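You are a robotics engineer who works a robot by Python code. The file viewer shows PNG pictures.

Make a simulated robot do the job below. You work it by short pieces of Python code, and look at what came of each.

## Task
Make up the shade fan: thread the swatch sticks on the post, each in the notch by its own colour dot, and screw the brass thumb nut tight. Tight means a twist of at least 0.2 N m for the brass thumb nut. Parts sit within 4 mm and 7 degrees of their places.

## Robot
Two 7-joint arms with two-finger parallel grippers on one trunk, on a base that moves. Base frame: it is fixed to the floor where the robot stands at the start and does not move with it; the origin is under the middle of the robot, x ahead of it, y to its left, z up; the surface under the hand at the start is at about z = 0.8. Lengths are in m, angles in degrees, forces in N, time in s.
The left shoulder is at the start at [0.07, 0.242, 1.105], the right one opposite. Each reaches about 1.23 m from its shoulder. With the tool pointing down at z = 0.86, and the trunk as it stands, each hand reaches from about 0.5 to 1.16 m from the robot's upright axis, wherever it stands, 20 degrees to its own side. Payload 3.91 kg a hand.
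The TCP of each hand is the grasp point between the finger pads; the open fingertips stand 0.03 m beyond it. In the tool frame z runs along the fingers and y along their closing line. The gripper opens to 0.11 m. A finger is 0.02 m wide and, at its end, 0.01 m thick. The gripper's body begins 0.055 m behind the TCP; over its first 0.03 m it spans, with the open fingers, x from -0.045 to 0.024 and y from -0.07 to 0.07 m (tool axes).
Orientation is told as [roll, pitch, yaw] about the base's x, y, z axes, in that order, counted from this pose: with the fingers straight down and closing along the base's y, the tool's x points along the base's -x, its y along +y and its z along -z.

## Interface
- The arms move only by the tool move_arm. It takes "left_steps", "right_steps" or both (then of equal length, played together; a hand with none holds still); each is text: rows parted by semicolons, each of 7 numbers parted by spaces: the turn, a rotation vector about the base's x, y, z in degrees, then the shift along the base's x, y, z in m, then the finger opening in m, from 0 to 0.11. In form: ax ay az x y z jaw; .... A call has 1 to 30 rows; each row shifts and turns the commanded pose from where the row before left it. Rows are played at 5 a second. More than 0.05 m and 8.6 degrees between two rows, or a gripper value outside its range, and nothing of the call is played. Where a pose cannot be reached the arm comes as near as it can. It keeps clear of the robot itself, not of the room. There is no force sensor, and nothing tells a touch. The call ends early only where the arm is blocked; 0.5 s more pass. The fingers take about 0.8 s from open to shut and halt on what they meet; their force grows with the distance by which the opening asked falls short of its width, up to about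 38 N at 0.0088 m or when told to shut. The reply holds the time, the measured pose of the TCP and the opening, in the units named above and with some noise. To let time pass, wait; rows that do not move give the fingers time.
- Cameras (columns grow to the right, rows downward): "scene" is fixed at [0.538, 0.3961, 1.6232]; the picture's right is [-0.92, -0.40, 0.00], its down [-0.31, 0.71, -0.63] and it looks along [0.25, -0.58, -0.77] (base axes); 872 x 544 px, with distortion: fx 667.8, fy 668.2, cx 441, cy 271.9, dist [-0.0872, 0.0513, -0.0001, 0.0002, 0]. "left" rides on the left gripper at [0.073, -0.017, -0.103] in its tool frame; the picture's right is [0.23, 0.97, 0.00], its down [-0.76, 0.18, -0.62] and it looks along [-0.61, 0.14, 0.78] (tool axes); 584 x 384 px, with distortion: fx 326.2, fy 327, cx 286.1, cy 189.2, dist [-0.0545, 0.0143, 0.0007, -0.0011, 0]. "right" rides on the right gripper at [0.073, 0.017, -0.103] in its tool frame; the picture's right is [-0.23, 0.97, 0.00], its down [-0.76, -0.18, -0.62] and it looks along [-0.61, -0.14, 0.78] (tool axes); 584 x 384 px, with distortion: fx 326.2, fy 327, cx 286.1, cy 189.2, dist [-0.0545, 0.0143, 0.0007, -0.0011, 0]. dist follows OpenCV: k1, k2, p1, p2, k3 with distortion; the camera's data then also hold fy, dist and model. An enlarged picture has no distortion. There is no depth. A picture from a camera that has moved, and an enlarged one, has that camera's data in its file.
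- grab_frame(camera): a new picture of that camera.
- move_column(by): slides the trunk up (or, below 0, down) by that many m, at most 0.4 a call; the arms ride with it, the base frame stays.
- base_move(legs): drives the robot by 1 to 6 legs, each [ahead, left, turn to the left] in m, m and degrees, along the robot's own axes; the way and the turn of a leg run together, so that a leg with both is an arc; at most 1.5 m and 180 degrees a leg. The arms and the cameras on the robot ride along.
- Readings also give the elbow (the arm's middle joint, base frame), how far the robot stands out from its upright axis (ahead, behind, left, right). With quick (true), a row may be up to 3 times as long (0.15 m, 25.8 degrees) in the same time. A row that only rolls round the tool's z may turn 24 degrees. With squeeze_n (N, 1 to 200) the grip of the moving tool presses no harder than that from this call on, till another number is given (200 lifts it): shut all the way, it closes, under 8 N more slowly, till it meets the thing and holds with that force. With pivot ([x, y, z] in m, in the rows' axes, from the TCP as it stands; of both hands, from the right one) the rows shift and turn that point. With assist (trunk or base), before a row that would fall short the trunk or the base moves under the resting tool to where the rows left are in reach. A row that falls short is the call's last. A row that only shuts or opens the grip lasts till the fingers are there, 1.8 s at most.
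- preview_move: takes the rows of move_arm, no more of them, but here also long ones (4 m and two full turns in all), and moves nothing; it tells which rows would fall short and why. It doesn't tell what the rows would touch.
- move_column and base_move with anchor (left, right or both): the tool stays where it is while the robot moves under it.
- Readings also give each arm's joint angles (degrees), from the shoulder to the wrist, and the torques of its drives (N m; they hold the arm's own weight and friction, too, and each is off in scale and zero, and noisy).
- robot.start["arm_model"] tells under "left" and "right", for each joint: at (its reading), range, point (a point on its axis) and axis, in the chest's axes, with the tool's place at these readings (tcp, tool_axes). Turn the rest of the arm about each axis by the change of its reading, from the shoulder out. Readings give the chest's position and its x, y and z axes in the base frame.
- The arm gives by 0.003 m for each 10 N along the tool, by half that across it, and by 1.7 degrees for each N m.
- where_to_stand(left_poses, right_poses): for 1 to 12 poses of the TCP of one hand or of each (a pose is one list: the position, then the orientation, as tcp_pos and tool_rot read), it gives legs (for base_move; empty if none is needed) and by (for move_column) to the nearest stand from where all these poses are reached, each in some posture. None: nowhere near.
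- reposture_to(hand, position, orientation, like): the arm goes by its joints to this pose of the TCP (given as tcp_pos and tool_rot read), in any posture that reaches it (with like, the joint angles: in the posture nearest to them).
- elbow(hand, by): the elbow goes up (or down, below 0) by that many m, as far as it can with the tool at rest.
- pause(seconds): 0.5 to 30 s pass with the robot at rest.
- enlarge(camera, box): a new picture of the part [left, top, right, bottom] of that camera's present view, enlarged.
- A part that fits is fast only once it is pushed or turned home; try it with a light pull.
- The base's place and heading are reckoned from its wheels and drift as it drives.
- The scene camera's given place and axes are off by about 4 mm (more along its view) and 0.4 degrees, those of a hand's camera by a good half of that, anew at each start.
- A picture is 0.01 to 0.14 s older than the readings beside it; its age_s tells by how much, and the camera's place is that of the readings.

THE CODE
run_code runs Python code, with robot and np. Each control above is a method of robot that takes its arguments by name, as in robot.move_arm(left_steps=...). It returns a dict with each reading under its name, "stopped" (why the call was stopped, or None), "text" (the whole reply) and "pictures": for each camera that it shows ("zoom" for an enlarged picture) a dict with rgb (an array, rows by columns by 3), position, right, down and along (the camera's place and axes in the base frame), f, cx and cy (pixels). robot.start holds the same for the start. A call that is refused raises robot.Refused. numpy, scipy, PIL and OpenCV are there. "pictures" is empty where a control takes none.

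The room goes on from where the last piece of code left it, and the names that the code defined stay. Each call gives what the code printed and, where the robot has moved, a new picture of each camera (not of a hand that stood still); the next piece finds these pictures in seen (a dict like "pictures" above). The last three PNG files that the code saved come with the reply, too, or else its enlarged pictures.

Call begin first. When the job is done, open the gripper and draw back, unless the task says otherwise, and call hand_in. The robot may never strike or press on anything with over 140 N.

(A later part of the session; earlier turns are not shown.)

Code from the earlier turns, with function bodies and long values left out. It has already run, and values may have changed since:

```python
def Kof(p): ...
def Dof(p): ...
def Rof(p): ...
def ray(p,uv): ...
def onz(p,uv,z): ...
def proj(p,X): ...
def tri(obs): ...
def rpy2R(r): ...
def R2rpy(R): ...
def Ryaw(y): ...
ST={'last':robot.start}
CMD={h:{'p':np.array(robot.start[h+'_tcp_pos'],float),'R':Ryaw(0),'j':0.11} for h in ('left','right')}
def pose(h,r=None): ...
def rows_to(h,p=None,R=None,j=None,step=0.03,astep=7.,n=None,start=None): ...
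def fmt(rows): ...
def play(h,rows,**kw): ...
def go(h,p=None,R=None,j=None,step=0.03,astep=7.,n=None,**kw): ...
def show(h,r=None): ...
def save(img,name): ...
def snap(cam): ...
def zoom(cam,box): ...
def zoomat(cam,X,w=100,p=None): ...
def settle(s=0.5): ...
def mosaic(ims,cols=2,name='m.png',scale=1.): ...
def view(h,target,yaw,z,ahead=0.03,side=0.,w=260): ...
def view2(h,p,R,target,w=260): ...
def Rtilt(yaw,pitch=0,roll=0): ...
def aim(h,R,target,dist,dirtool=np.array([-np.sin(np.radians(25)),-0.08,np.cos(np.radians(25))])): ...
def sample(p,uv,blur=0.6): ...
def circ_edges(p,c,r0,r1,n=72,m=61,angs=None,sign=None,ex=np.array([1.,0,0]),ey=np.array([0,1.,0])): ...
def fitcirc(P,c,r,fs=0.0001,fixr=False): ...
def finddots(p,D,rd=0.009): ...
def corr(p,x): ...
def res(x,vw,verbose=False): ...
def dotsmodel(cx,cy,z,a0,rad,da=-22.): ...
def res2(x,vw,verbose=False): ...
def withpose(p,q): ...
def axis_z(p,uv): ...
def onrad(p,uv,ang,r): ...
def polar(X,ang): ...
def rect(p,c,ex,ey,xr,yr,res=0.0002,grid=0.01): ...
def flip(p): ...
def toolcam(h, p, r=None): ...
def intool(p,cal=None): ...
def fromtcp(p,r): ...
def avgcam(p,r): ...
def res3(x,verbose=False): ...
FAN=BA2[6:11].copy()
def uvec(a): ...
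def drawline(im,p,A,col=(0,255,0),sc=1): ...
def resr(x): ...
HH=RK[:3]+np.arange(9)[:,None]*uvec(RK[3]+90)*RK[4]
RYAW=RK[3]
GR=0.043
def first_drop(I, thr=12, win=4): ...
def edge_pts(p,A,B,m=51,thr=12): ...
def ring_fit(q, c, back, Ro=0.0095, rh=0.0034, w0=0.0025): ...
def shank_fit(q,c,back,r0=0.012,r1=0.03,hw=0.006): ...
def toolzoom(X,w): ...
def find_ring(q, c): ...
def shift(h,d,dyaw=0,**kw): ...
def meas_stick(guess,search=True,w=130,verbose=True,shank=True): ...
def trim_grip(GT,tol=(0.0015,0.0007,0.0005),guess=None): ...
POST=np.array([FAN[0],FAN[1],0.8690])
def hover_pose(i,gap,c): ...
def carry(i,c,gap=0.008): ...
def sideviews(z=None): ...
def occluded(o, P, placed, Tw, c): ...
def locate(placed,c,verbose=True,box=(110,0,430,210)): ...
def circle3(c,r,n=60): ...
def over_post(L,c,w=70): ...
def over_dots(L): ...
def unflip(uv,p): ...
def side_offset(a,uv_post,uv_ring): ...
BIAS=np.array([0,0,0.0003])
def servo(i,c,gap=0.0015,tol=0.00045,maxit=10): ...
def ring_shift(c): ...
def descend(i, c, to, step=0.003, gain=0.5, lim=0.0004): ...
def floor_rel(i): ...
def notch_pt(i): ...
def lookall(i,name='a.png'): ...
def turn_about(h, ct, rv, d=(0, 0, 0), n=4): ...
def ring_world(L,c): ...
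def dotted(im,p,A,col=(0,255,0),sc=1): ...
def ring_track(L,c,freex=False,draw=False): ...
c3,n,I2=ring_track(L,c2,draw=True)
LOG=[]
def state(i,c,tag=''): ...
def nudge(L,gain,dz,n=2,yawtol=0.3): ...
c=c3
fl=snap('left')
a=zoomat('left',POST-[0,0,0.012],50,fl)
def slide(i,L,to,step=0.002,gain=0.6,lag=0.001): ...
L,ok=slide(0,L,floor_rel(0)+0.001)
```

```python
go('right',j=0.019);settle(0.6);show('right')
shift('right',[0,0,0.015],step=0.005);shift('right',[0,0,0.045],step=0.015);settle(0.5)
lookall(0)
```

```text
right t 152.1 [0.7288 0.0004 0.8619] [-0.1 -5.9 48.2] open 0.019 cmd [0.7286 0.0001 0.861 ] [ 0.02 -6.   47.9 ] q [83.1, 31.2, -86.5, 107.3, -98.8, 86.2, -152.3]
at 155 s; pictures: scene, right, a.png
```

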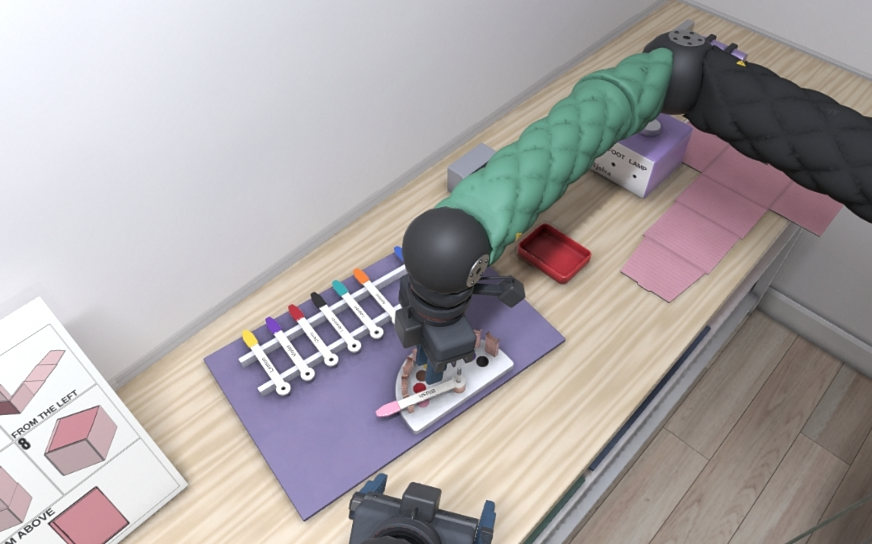

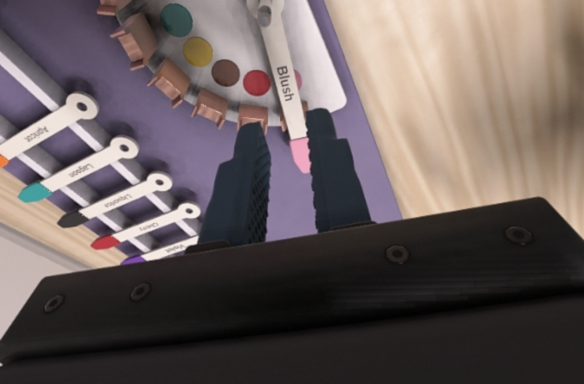

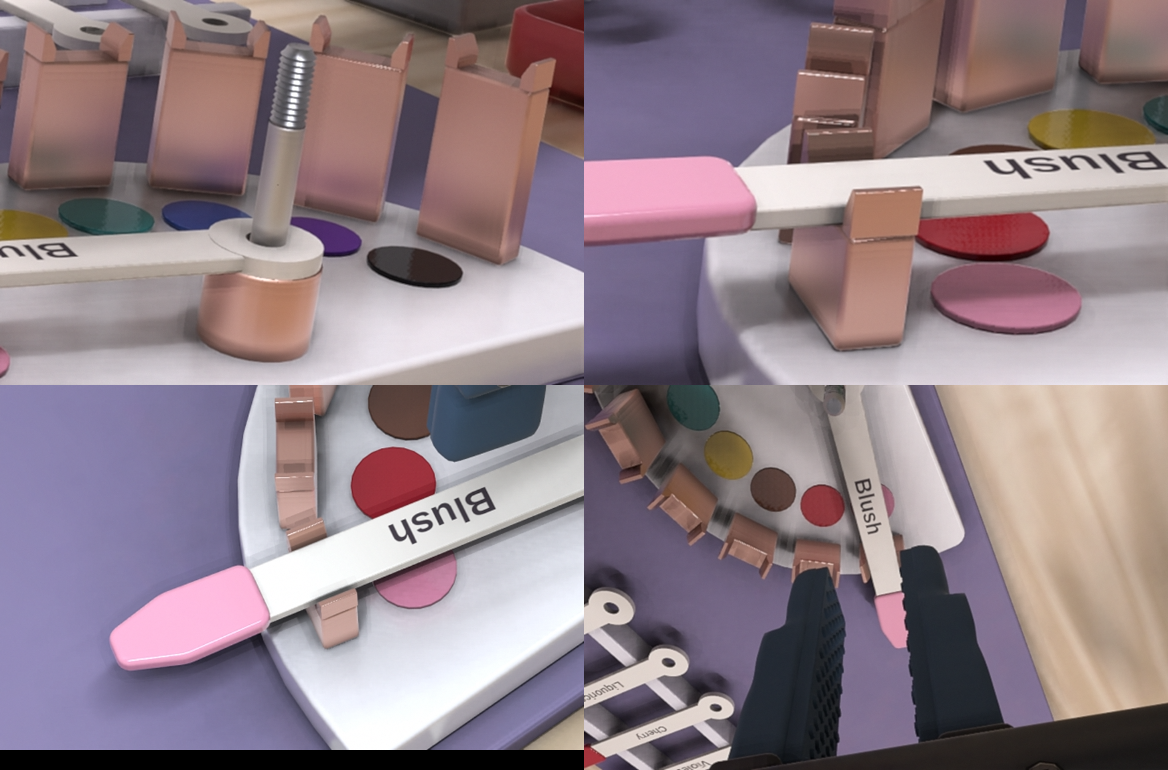

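```python
GT=np.array([0.043,0,0.0253])
def pick(idx):
    p=HH[idx]+GR*uvec(RYAW)
    go('right',np.r_[CMD['right']['p'][:2],0.935],step=0.02)
    go('right',[p[0],p[1],0.935],Ryaw(RYAW),j=0.026,step=0.035)
    go('right',[p[0],p[1],0.868],step=0.015);settle(0.7)
    m=meas_stick(GT+[0,0,0.017])
    assert np.abs(m['c']-GT-[0,0,0.017]).max()<0.008 and m['fit']['n']>50
    shift('right',CMD['right']['R']@(m['c']-GT-[0,0,0.006]),-m['ang']*0.7,step=0.005);settle(0.5)
    m=trim_grip(GT,guess=GT+[0,0,0.006])
    assert (np.abs(m['c']-GT)<[0.003,0.0015,0.001]).all()
    go('right',j=0.0,squeeze_n=28);settle(0.7)
    m=meas_stick(GT)
    shift('right',[0,0,0.012],step=0.004);settle(0.5);show('right')
    m=meas_stick(GT)
    assert 0.009<ST['last']['right_opening']<0.0125 and abs(m['c'][2]-GT[2])<0.002
    return m
HELD=pick(6);c=HELD['c']
mosaic([HELD['q'],HELD['q2']],2,'a.png')
```

```text
ring(tool,mm) [44.33 -0.07 44.05] ang 0.39 w 12.00 off -0.15 n 90 e 0.014 hole [-0.01 -0.    0.  ] 3.36
ring(tool,mm) [43.26  0.2  30.57] ang -0.06 w 11.83 off -0.07 n 90 e 0.011 hole [-0.   -0.01  0.  ] 3.36
ring(tool,mm) [43.14 -0.03 24.94] ang -0.26 w 11.80 off 0.01 n 90 e 0.011 hole [-0.01 -0.01  0.  ] 3.36
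ring(tool,mm) [43.1   0.17 24.35] ang 0.38 w 11.98 off -0.10 n 90 e 0.024 hole [0.01 0.01 0.  ] 3.36
right t 166.7 [ 0.9166 -0.0158  0.8651] [ -0.3   0.3 -29.3] open 0.011 cmd [ 0.9164 -0.0155  0.862 ] [  0.     0.   -29.42] q [83.9, 21.1, -85.1, 75.8, -96.4, 91.0, -96.3]
ring(tool,mm) [43.1   0.13 24.36] ang 0.33 w 12.04 off -0.12 n 90 e 0.023 hole [0.02 0.01 0.  ] 3.36
at 167 s; pictures: scene, right, a.png
```

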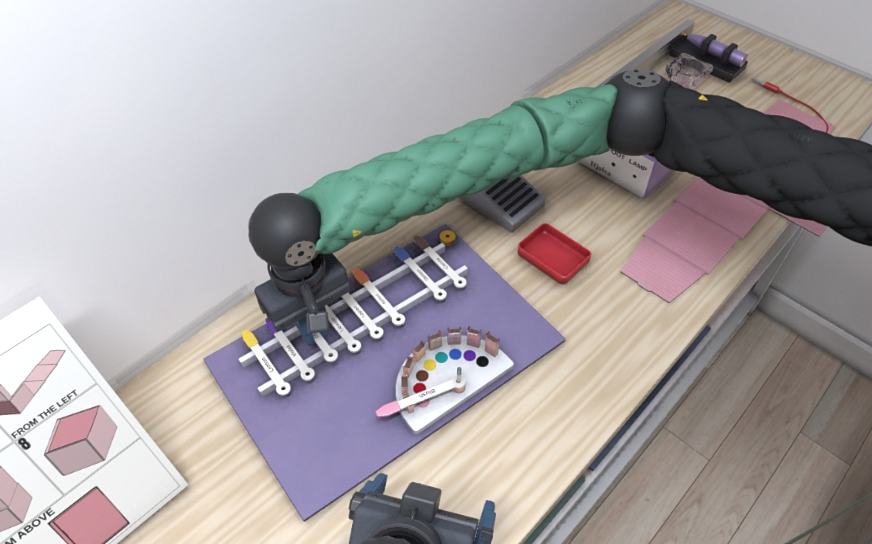

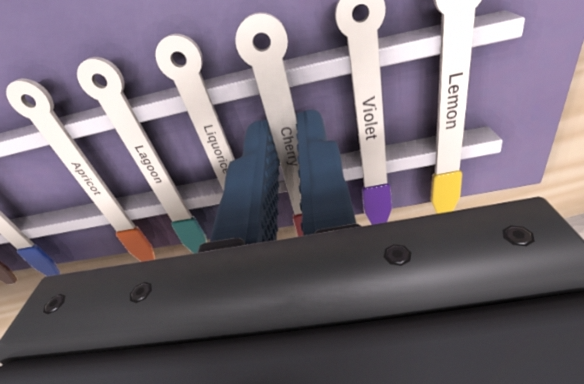

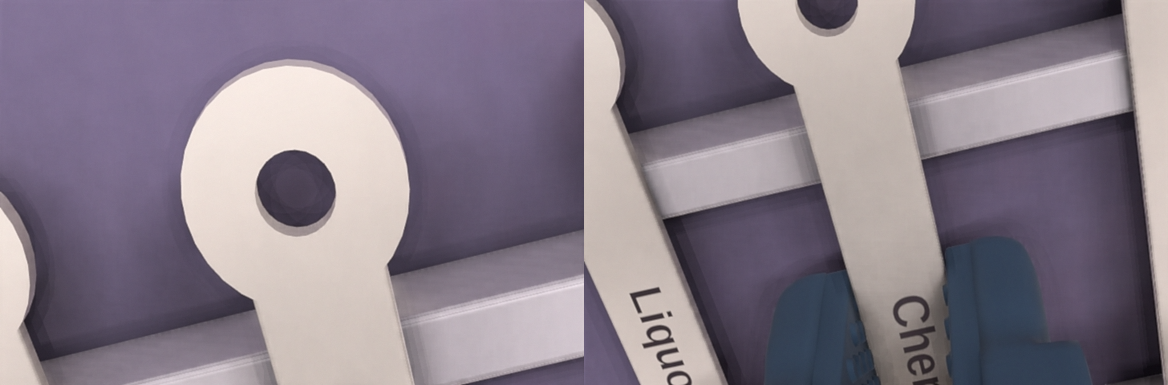

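```python
def approach(i,c,gap=0.0015,tol=0.0005):
    carry(i,c,gap=0.007)
    L=state(i,c)
    for it in range(12):
        lat=np.hypot(*L['e'][:2])
        if lat<tol and L['e'][2]<gap+0.0009 and abs(L['ey'])<0.5: return L
        dz=gap-L['e'][2]+(0.0015 if lat>0.001 else 0)
        nudge(L,0.7,max(dz,-0.0035));L=state(i,L['c'])
    raise RuntimeError('no convergence')
def check(L,name='a.png'):
    a,b=sideviews()
    mosaic([over_dots(L),ring_track(L,L['c'],draw=True)[2],flip(a),flip(b)],2,name)
L=approach(1,c);check(L)
```

```text
right t 172.3 [ 0.7409 -0.0102  0.904 ] [ 0.   0.  25.8] open 0.011 cmd [ 0.7414 -0.0109  0.9034] [ 0.    0.   25.86] q [84.9, 29.9, -84.5, 103.9, -94.1, 93.6, -132.2]
 ring-post [0.72 0.65 7.61] (out 0.94 left 0.27) yaw err -0.04 c [43.1   0.07 24.27] 75 315 cmdz-z -0.2
 ring-post [ 1.11 -0.03  4.74] (out 0.98 left -0.51) yaw err -0.03 c [43.1   0.03 24.34] 88 310 cmdz-z -0.9
 ring-post [-0.11 -0.42  3.2 ] (out -0.28 left -0.33) yaw err -0.04 c [43.1   0.02 24.35] 84 311 cmdz-z -1.1
 ring-post [-0.78 -0.17  2.51] (out -0.78 left 0.18) yaw err -0.06 c [43.1   0.01 24.35] 81 316 cmdz-z -2.1
 ring-post [-0.24 -0.42  1.  ] (out -0.40 left -0.27) yaw err -0.07 c [43.1  -0.01 24.37] 85 309 cmdz-z -1.6
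at 177 s; pictures: scene, right, a.png
```

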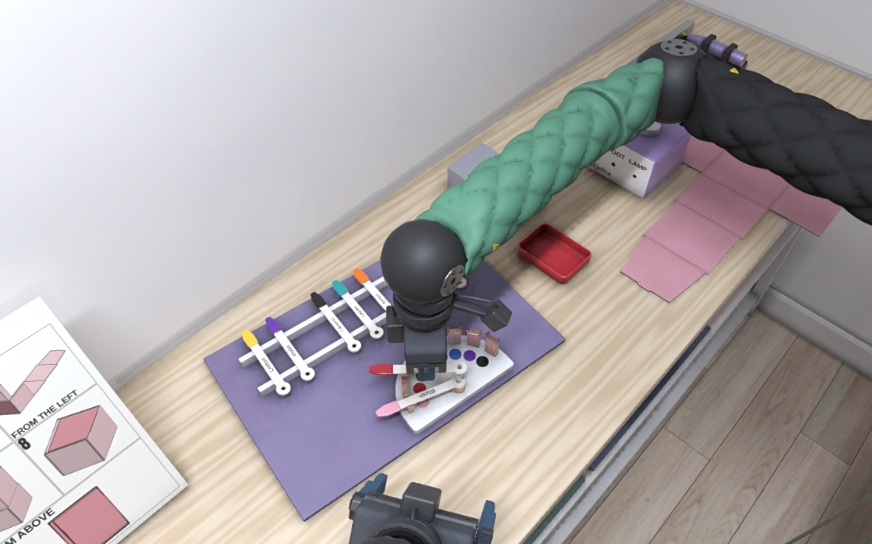

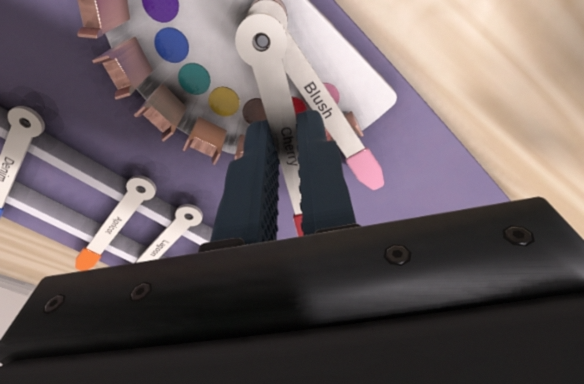

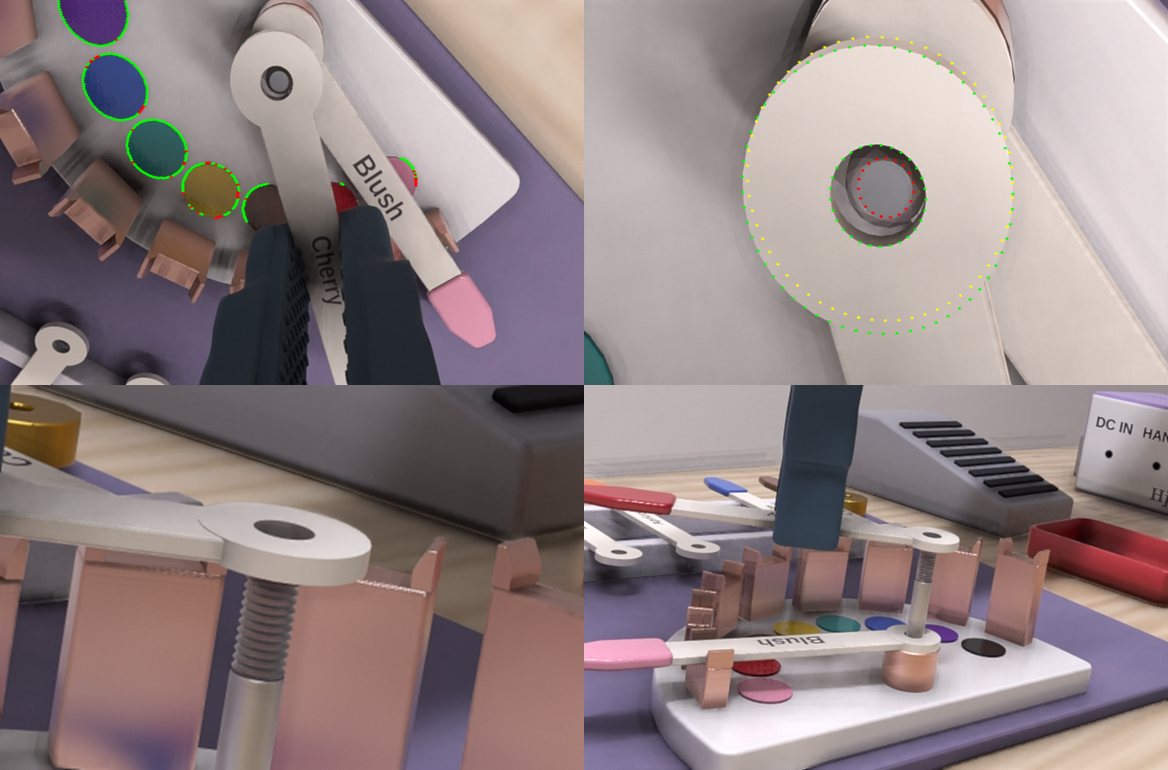

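```python
def thread(i,L,lag=0.001):
    cz=L['c'][2];prot=0.030-(cz+0.003);to=floor_rel(i)+0.0003+max(prot,0)+0.0005
    for it in range(45):
        z=L['e'][2];lat=np.hypot(*L['e'][:2])
        if z<to+0.0005: return L,True
        if z>-0.0105: dz=-0.002 if lat<0.0008 else -0.0005
        elif z>-0.0158:
            dz=-0.0012 if lat<0.00035 else (-0.0006 if lat<0.0006 or z>-0.0125 else 0)
        else: dz=-0.002
        nudge(L,0.6,max(dz,to-z));L=state(i,L['c'])
        if abs(L['c'][2]-cz)>lag: print('lagging');return L,False
    return L,False
L,ok=thread(1,L);print(ok,floor_rel(1))
lookall(1)
```

```text
ring-post [ 0.32  0.56 -2.05] (out 0.53 left 0.36) yaw err 0.02 c [43.1  -0.03 24.39] 89 311 cmdz-z -0.6
 ring-post [ 0.55  0.39 -4.08] (out 0.67 left 0.11) yaw err -0.02 c [43.1  -0.03 24.37] 88 317 cmdz-z -0.5
 ring-post [-0.33  0.54 -5.62] (out -0.06 left 0.63) yaw err -0.05 c [43.1  -0.03 24.33] 83 323 cmdz-z -1.0
 ring-post [-0.49 -0.03 -9.16] (out -0.45 left 0.18) yaw err -0.05 c [43.1  -0.03 24.3 ] 81 321 cmdz-z 0.6
 ring-post [ 0.19 -0.54 -9.79] (out -0.06 left -0.57) yaw err -0.06 c [43.1  -0.04 24.34] 87 309 cmdz-z -0.8
 ring-post [  0.31   0.25 -12.32] (out 0.39 left 0.09) yaw err -0.01 c [43.1  -0.03 24.31] 85 330 cmdz-z -0.3
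 ring-post [  0.33   0.25 -12.26] (out 0.41 left 0.08) yaw err -0.03 c [43.1  -0.04 24.31] 85 333 cmdz-z -0.9
 ring-post [ -0.06  -0.42 -12.61] (out -0.24 left -0.35) yaw err -0.11 c [43.1  -0.03 24.32] 81 320 cmdz-z -1.2
 ring-post [ -0.09  -0.42 -12.65] (out -0.26 left -0.34) yaw err -0.10 c [43.1  -0.03 24.32] 82 323 cmdz-z -1.8
 ring-post [  0.05   0.42 -14.02] (out 0.23 left 0.36) yaw err -0.06 c [43.1  -0.03 24.31] 86 325 cmdz-z -1.0
 ring-post [ -0.42   0.15 -15.46] (out -0.31 left 0.32) yaw err 0.04 c [43.1  -0.05 24.31] 84 317 cmdz-z -0.2
 ring-post [ -0.44   0.18 -15.38] (out -0.32 left 0.36) yaw err 0.04 c [43.1  -0.06 24.29] 83 324 cmdz-z -0.8
 ring-post [ -0.04   0.38 -16.65] (out 0.13 left 0.36) yaw err -0.03 c [43.1  -0.06 24.31] 87 330 cmdz-z -0.1
 ring-post [  0.23  -0.3  -18.25] (out 0.07 left -0.37) yaw err -0.06 c [43.1  -0.05 24.3 ] 88 324 cmdz-z -0.6
 ring-post [ -0.32   0.21 -20.16] (out -0.19 left 0.33) yaw err -0.03 c [43.1  -0.05 24.31] 85 326 cmdz-z -0.6
 ring-post [  0.15   0.15 -22.37] (out 0.20 left 0.07) yaw err -0.04 c [43.1  -0.06 24.32] 87 324 cmdz-z -0.4
 ring-post [  0.15   0.4  -23.78] (out 0.30 left 0.29) yaw err 0.01 c [43.1  -0.06 24.29] 88 323 cmdz-z -1.0
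 ring-post [ -0.14  -0.01 -26.01] (out -0.13 left 0.05) yaw err -0.02 c [43.1  -0.08 24.48] 70 308 cmdz-z -0.9
 ring-post [  0.2   -0.4  -26.37] (out 0.00 left -0.45) yaw err -0.04 c [43.1  -0.07 24.43] 73 323 cmdz-z -2.5
 ring-post [ -0.32   0.15 -29.61] (out -0.22 left 0.27) yaw err -0.03 c [43.1  -0.09 24.61] 72 305 cmdz-z -1.5
True -0.03260970132814478
at 200 s; pictures: scene, right, a.png
```

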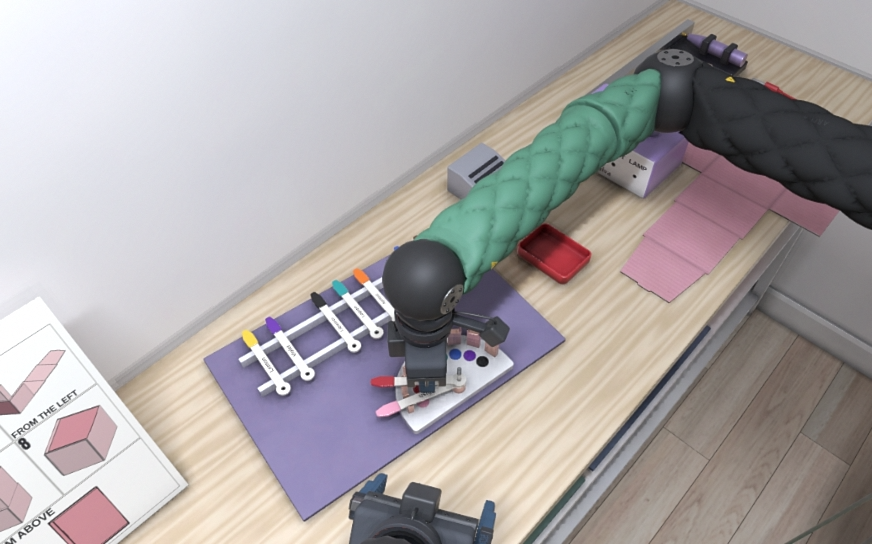

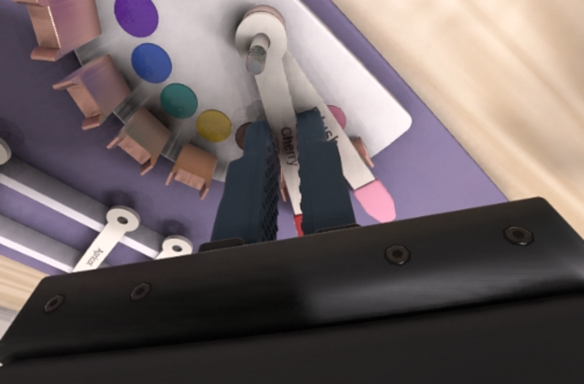

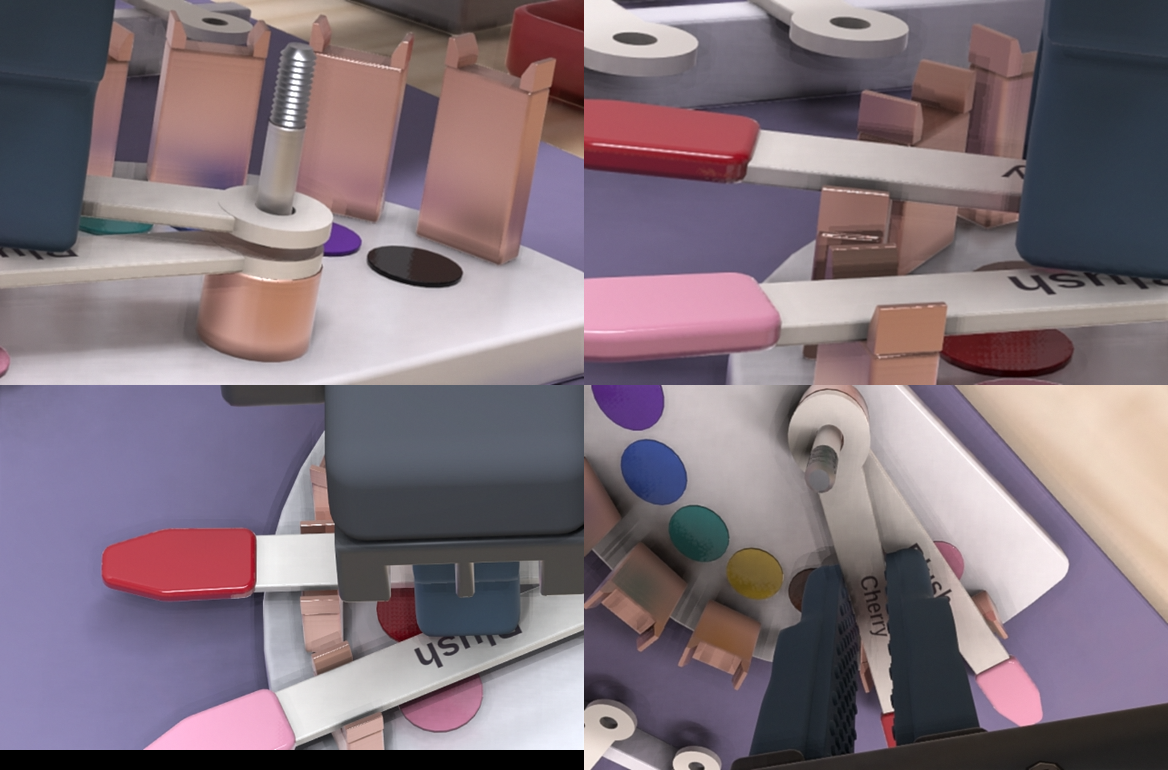

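```python
def release():
    shift('right',[0,0,0.0007],j=0.018);settle(0.6)
    shift('right',[0,0,0.015],step=0.005);shift('right',[0,0,0.04],step=0.015);settle(0.5)
release();lookall(1)
```

```text
at 204 s; pictures: scene, right, a.png
```

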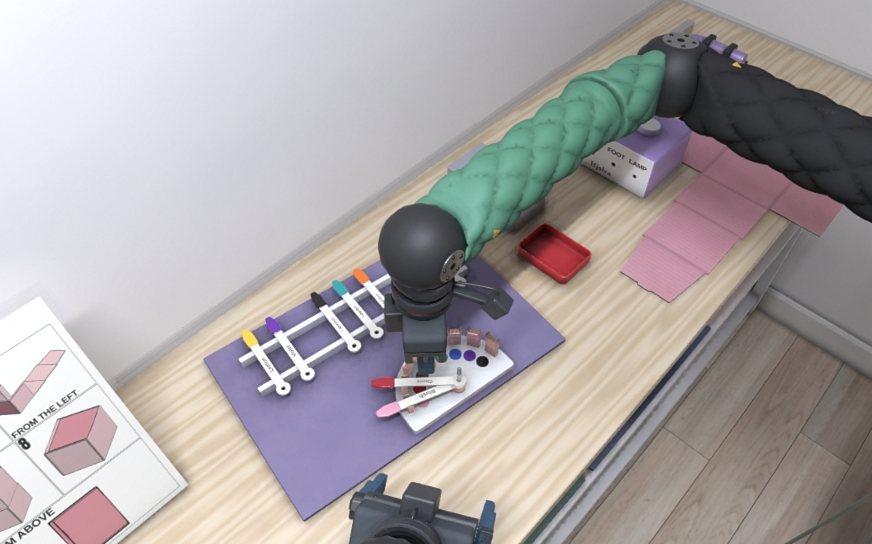

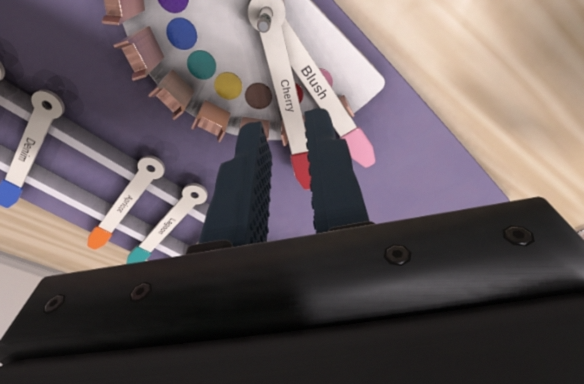

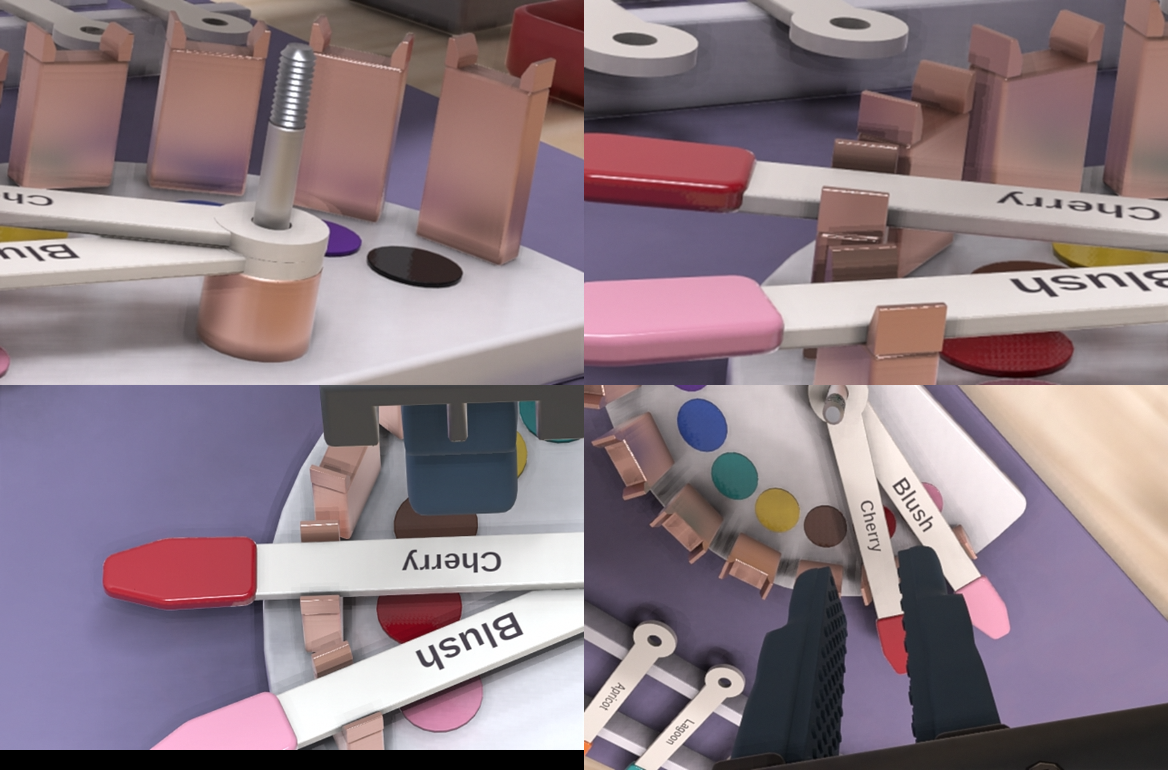

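```python
HELD=pick(0);c=HELD['c']
L=approach(2,c);check(L)
```

```text
ring(tool,mm) [44.5   0.23 44.65] ang 0.26 w 12.01 off -0.13 n 90 e 0.013 hole [ 0.   -0.01  0.  ] 3.36
ring(tool,mm) [41.49 -0.56 31.13] ang -0.18 w 12.05 off -0.18 n 90 e 0.012 hole [-0.   -0.01  0.  ] 3.36
ring(tool,mm) [43.25  0.57 24.34] ang -0.14 w 12.05 off -0.19 n 90 e 0.013 hole [-0.01 -0.01  0.  ] 3.37
ring(tool,mm) [43.08 -0.93 24.97] ang -0.13 w 12.06 off -0.20 n 90 e 0.015 hole [-0.01 -0.01  0.  ] 3.36
ring(tool,mm) [43.3   0.38 24.47] ang -0.26 w 12.04 off -0.14 n 90 e 0.013 hole [-0.   -0.01  0.  ] 3.36
ring(tool,mm) [42.5   0.14 25.8 ] ang 0.25 w 12.03 off -0.16 n 90 e 0.011 hole [-0. -0.  0.] 3.36
ring(tool,mm) [43.29  0.69 25.32] ang 0.25 w 12.01 off -0.14 n 90 e 0.014 hole [0. 0. 0.] 3.36
ring(tool,mm) [43.27 -0.18 24.32] ang -0.16 w 12.06 off -0.16 n 90 e 0.020 hole [0. 0. 0.] 3.36
right t 218.7 [ 0.8061 -0.2143  0.8626] [ -0.2  -0.2 -28.9] open 0.0112 cmd [ 0.8063 -0.2158  0.8621] [  0.     0.   -29.12] q [81.4, 44.9, -83.2, 99.6, -96.5, 91.5, -96.8]
ring(tool,mm) [43.27 -0.19 24.34] ang -0.19 w 12.08 off -0.16 n 90 e 0.019 hole [0.01 0.   0.  ] 3.37
right t 224.0 [ 0.7459 -0.0241  0.9051] [-0.3  0.2  3.9] open 0.0112 cmd [ 0.7457 -0.0265  0.9033] [0.   0.   3.86] q [83.8, 30.9, -83.1, 103.9, -94.7, 94.9, -111.4]
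 ring-post [0.47 2.55 8.95] (out 0.64 left 2.51) yaw err -0.01 c [43.27 -0.2  24.52] 90 339 cmdz-z -1.7
 ring-post [-0.23  0.28  4.58] (out -0.21 left 0.29) yaw err 0.02 c [43.27 -0.2  24.47] 84 340 cmdz-z -0.8
 ring-post [ 0.47 -0.36  1.69] (out 0.45 left -0.39) yaw err -0.00 c [43.27 -0.2  24.48] 92 350 cmdz-z -1.0
 ring-post [ 0.48 -0.35  1.66] (out 0.46 left -0.38) yaw err -0.00 c [43.27 -0.2  24.49] 93 348 cmdz-z -1.1
 ring-post [ 0.11 -1.22  2.13] (out 0.03 left -1.22) yaw err 0.01 c [43.27 -0.2  24.51] 93 343 cmdz-z -1.8
 ring-post [-0.21  0.12  1.74] (out -0.21 left 0.13) yaw err -0.01 c [43.27 -0.2  24.49] 85 353 cmdz-z -0.5
at 229 s; pictures: scene, right, a.png
```

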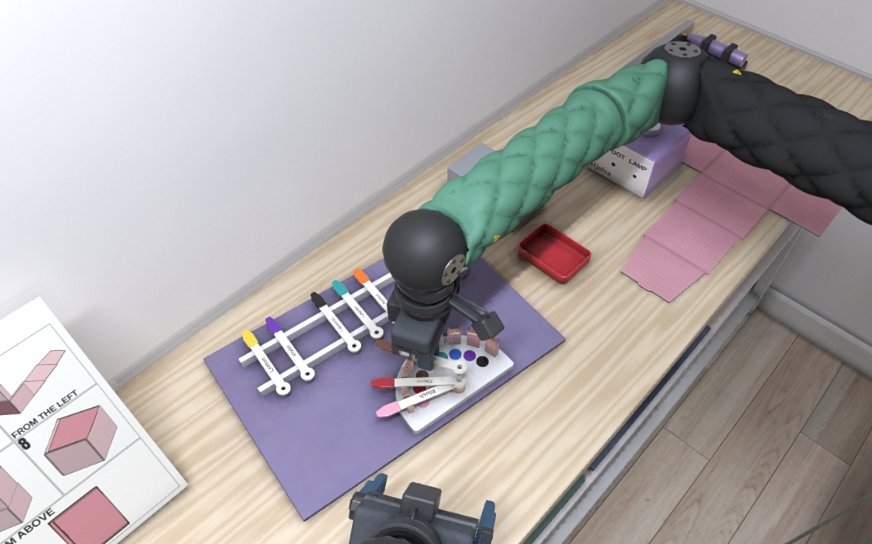

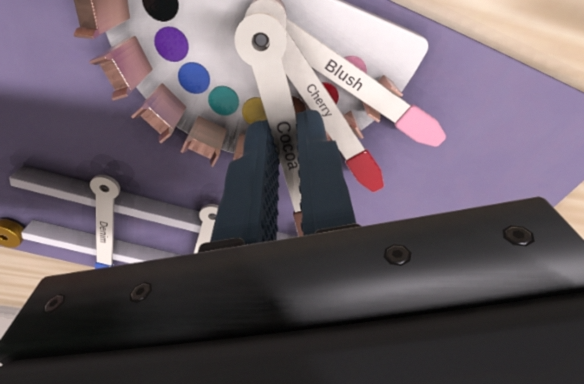

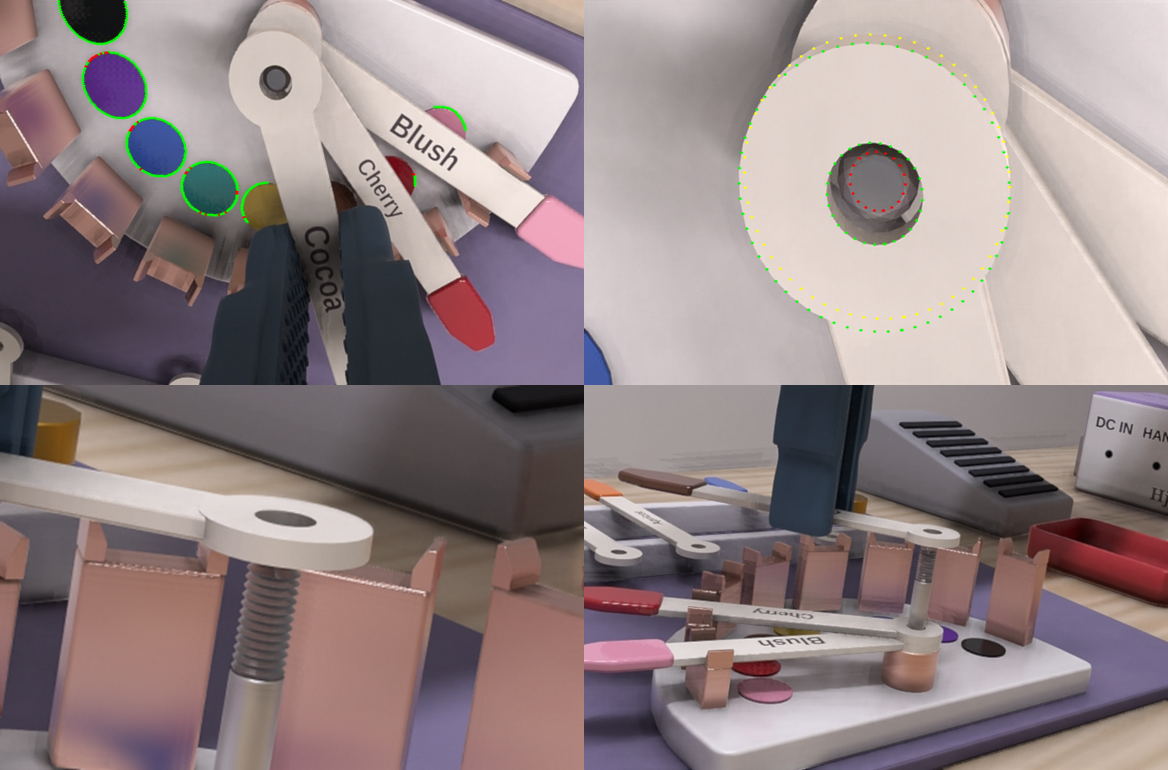

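```python
L,ok=thread(2,L);print(ok,floor_rel(2))
lookall(2)
```

```text
ring-post [-0.64 -0.67  0.22] (out -0.68 left -0.63) yaw err 0.01 c [43.27 -0.2  24.5 ] 91 353 cmdz-z -1.0
 ring-post [-0.51 -0.2  -0.25] (out -0.52 left -0.16) yaw err -0.00 c [43.27 -0.2  24.49] 90 346 cmdz-z -1.0
 ring-post [ 0.48  0.47 -0.81] (out 0.51 left 0.44) yaw err -0.00 c [43.27 -0.2  24.49] 90 351 cmdz-z -2.5
 ring-post [ 0.65  0.32 -3.62] (out 0.67 left 0.28) yaw err 0.06 c [43.27 -0.21 24.5 ] 95 341 cmdz-z -1.7
 ring-post [-0.26 -0.69 -5.17] (out -0.31 left -0.68) yaw err 0.02 c [43.27 -0.2  24.48] 94 342 cmdz-z -2.2
 ring-post [-0.22 -0.04 -8.14] (out -0.22 left -0.02) yaw err -0.02 c [43.27 -0.21 24.51] 98 341 cmdz-z -1.1
 ring-post [ 0.02  0.51 -9.55] (out 0.05 left 0.51) yaw err 0.05 c [43.27 -0.22 24.5 ] 98 356 cmdz-z -1.8
 ring-post [ -0.41   0.38 -11.9 ] (out -0.38 left 0.41) yaw err 0.09 c [43.27 -0.23 24.5 ] 96 346 cmdz-z -1.5
 ring-post [  0.17   0.04 -12.59] (out 0.17 left 0.03) yaw err -0.01 c [43.27 -0.23 24.52] 103 346 cmdz-z -1.3
 ring-post [  0.51   0.21 -14.28] (out 0.52 left 0.18) yaw err 0.01 c [43.27 -0.22 24.53] 105 351 cmdz-z -0.8
 ring-post [  0.09  -0.46 -13.64] (out 0.06 left -0.46) yaw err -0.04 c [43.27 -0.22 24.53] 105 347 cmdz-z -2.1
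 ring-post [ -0.26  -0.04 -14.65] (out -0.27 left -0.02) yaw err 0.00 c [43.27 -0.22 24.51] 101 350 cmdz-z -1.7
 ring-post [ -0.15   0.2  -15.08] (out -0.13 left 0.20) yaw err 0.04 c [43.27 -0.23 24.52] 96 350 cmdz-z -2.4
 ring-post [ -0.18   0.16 -17.25] (out -0.17 left 0.18) yaw err 0.07 c [43.27 -0.24 24.5 ] 94 360 cmdz-z -1.5
 ring-post [ -0.26  -0.02 -18.66] (out -0.26 left -0.00) yaw err 0.08 c [43.27 -0.25 24.49] 95 349 cmdz-z -2.1
 ring-post [ -0.26  -0.12 -20.04] (out -0.27 left -0.10) yaw err 0.01 c [43.27 -0.24 24.49] 92 360 cmdz-z -2.7
 ring-post [  0.33  -0.47 -22.89] (out 0.30 left -0.50) yaw err -0.07 c [43.27 -0.23 24.54] 105 361 cmdz-z -1.8
 ring-post [ -0.23  -0.14 -25.5 ] (out -0.23 left -0.12) yaw err -0.08 c [43.27 -0.22 24.5 ] 86 342 cmdz-z -1.2
 ring-post [  0.17  -0.2  -26.37] (out 0.15 left -0.21) yaw err 0.01 c [43.27 -0.21 24.52] 97 349 cmdz-z -1.1
True -0.029609701328144777
at 251 s; pictures: scene, right, a.png
```

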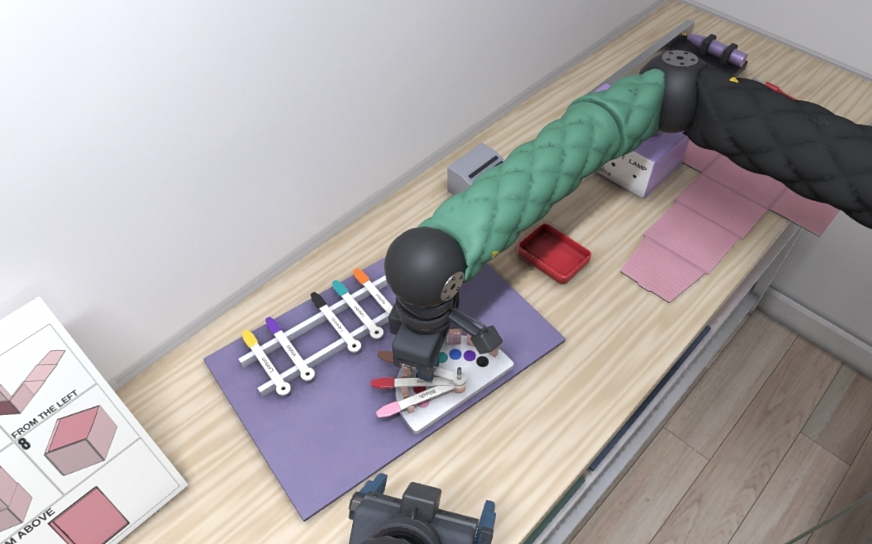

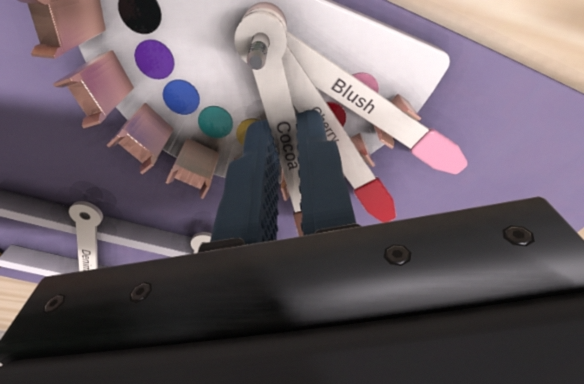

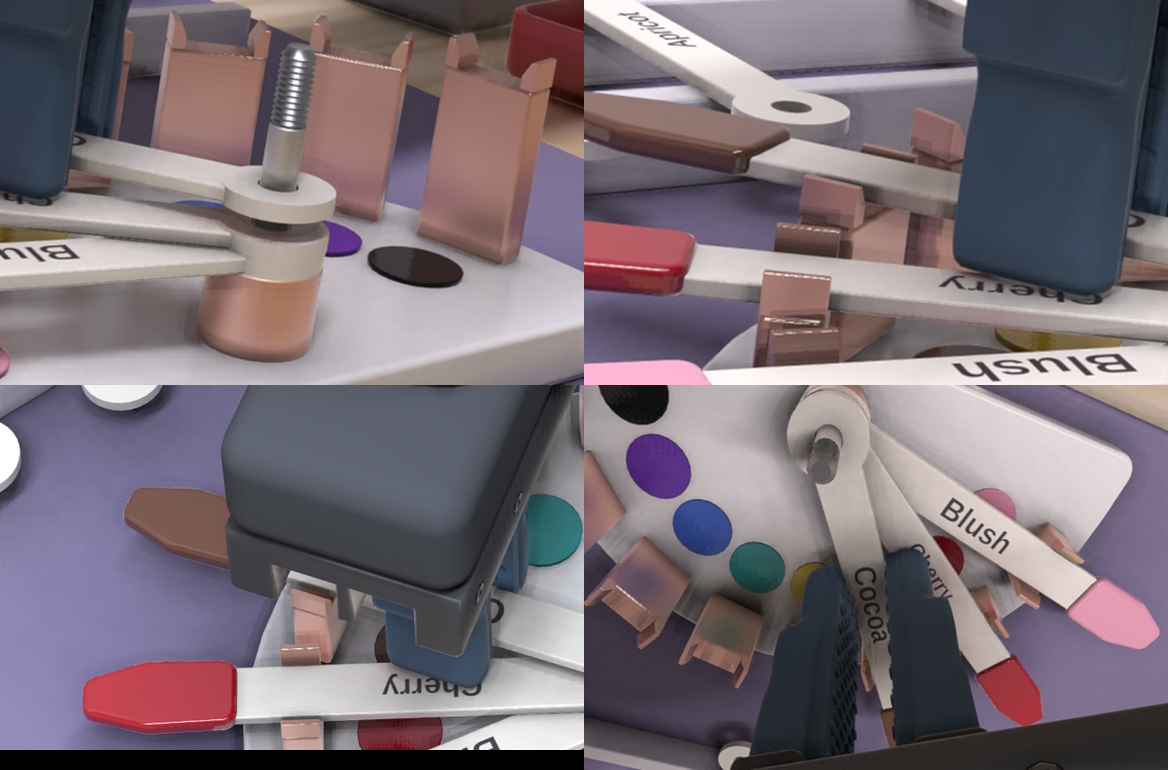

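```python
release();lookall(2,'b.png')
HELD=pick(8);c=HELD['c']
```

```text
ring(tool,mm) [42.81 -0.92 42.36] ang -0.02 w 11.87 off -0.06 n 90 e 0.013 hole [-0.01 -0.    0.  ] 3.35
ring(tool,mm) [43.14  1.41 31.12] ang -0.03 w 12.00 off -0.11 n 90 e 0.012 hole [-0. -0.  0.] 3.36
ring(tool,mm) [43.98 -0.87 26.22] ang -0.07 w 11.83 off -0.03 n 90 e 0.013 hole [-0.01 -0.    0.  ] 3.36
ring(tool,mm) [42.75  0.16 25.43] ang -0.26 w 11.82 off 0.04 n 90 e 0.010 hole [-0. -0.  0.] 3.36
ring(tool,mm) [42.82 -0.21 24.46] ang -0.25 w 11.77 off 0.06 n 90 e 0.013 hole [-0.   -0.01  0.  ] 3.36
right t 267.4 [0.9532 0.0515 0.8642] [ -0.2   0.2 -29.1] open 0.0109 cmd [0.9541 0.0502 0.8624] [  0.     0.   -29.11] q [83.9, 12.0, -84.1, 63.9, -97.7, 91.2, -99.4]
ring(tool,mm) [42.82 -0.21 24.47] ang -0.07 w 12.08 off -0.15 n 90 e 0.014 hole [-0. -0.  0.] 3.37
at 267 s; pictures: scene, right, b.png
```

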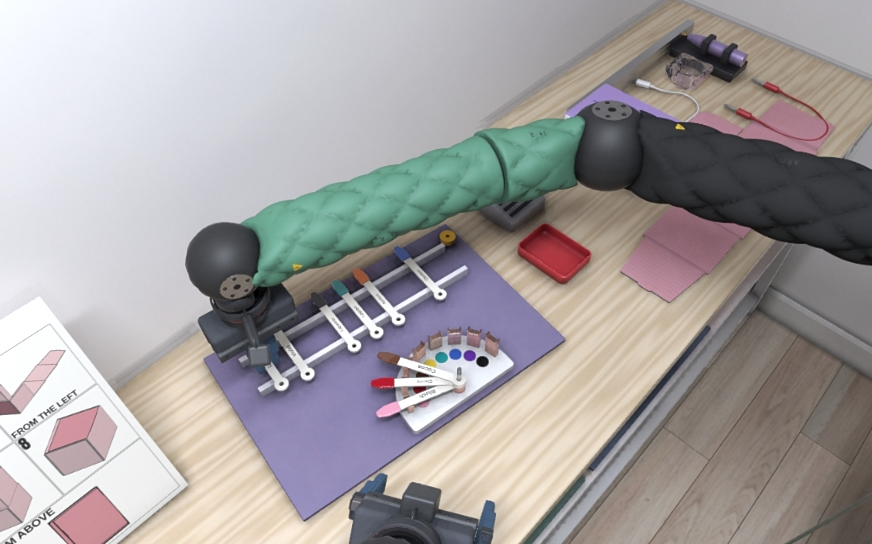

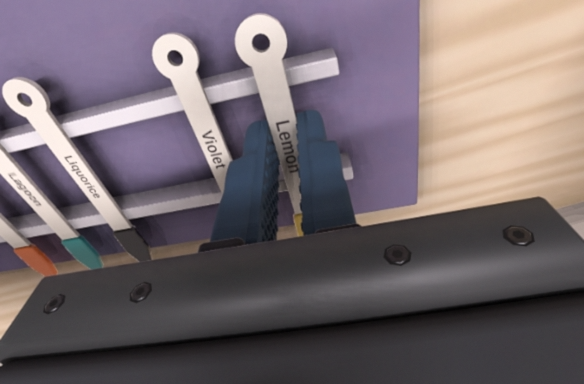

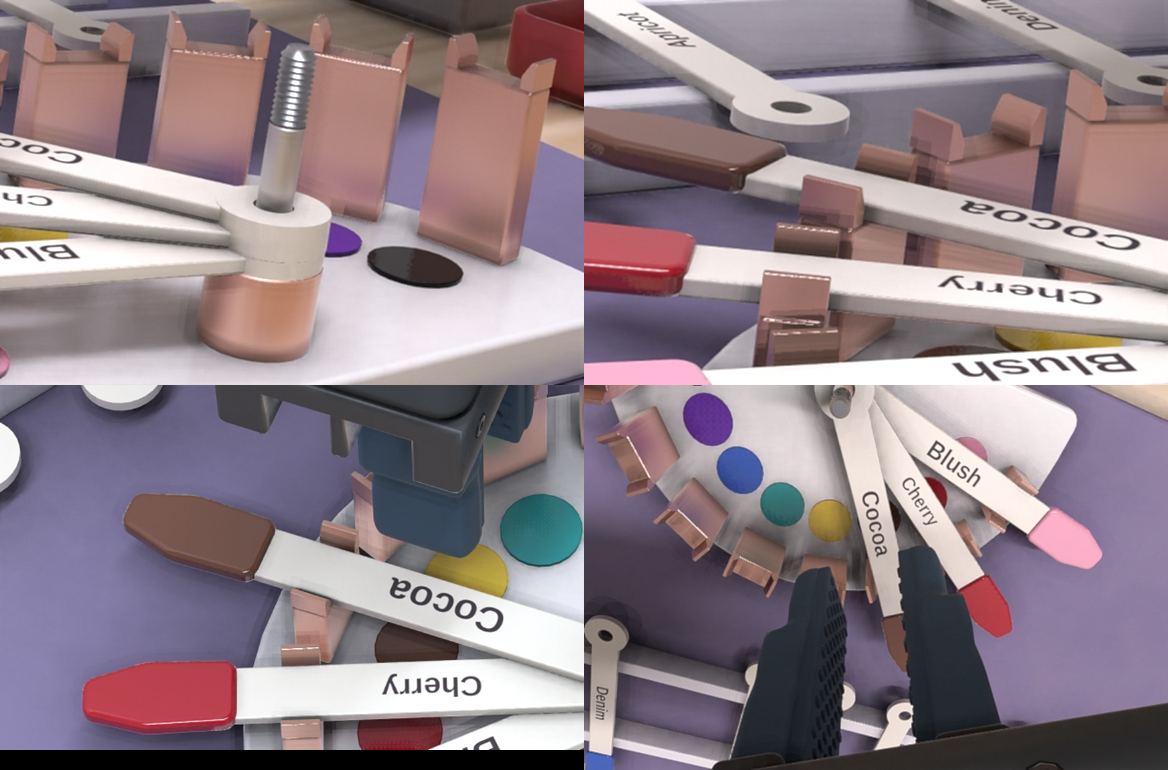

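```python
L=approach(3,c);check(L)
```

```text
right t 273.6 [ 0.7429 -0.0419  0.9043] [ -0.3   0.  -18. ] open 0.0109 cmd [ 0.7433 -0.0428  0.9035] [  0.     0.   -18.14] q [83.4, 32.8, -82.5, 105.2, -94.9, 95.2, -90.2]
 ring-post [-0.11  0.34  8.73] (out -0.21 left 0.29) yaw err 0.11 c [42.82 -0.18 24.53] 104 313 cmdz-z -1.5
 ring-post [ 0.47 -0.04  5.72] (out 0.46 left 0.11) yaw err 0.13 c [42.82 -0.18 24.53] 104 305 cmdz-z -2.0
 ring-post [ 0.15 -0.35  1.76] (out 0.25 left -0.28) yaw err 0.10 c [42.82 -0.18 24.53] 103 308 cmdz-z -1.5
at 276 s; pictures: scene, right, a.png
```

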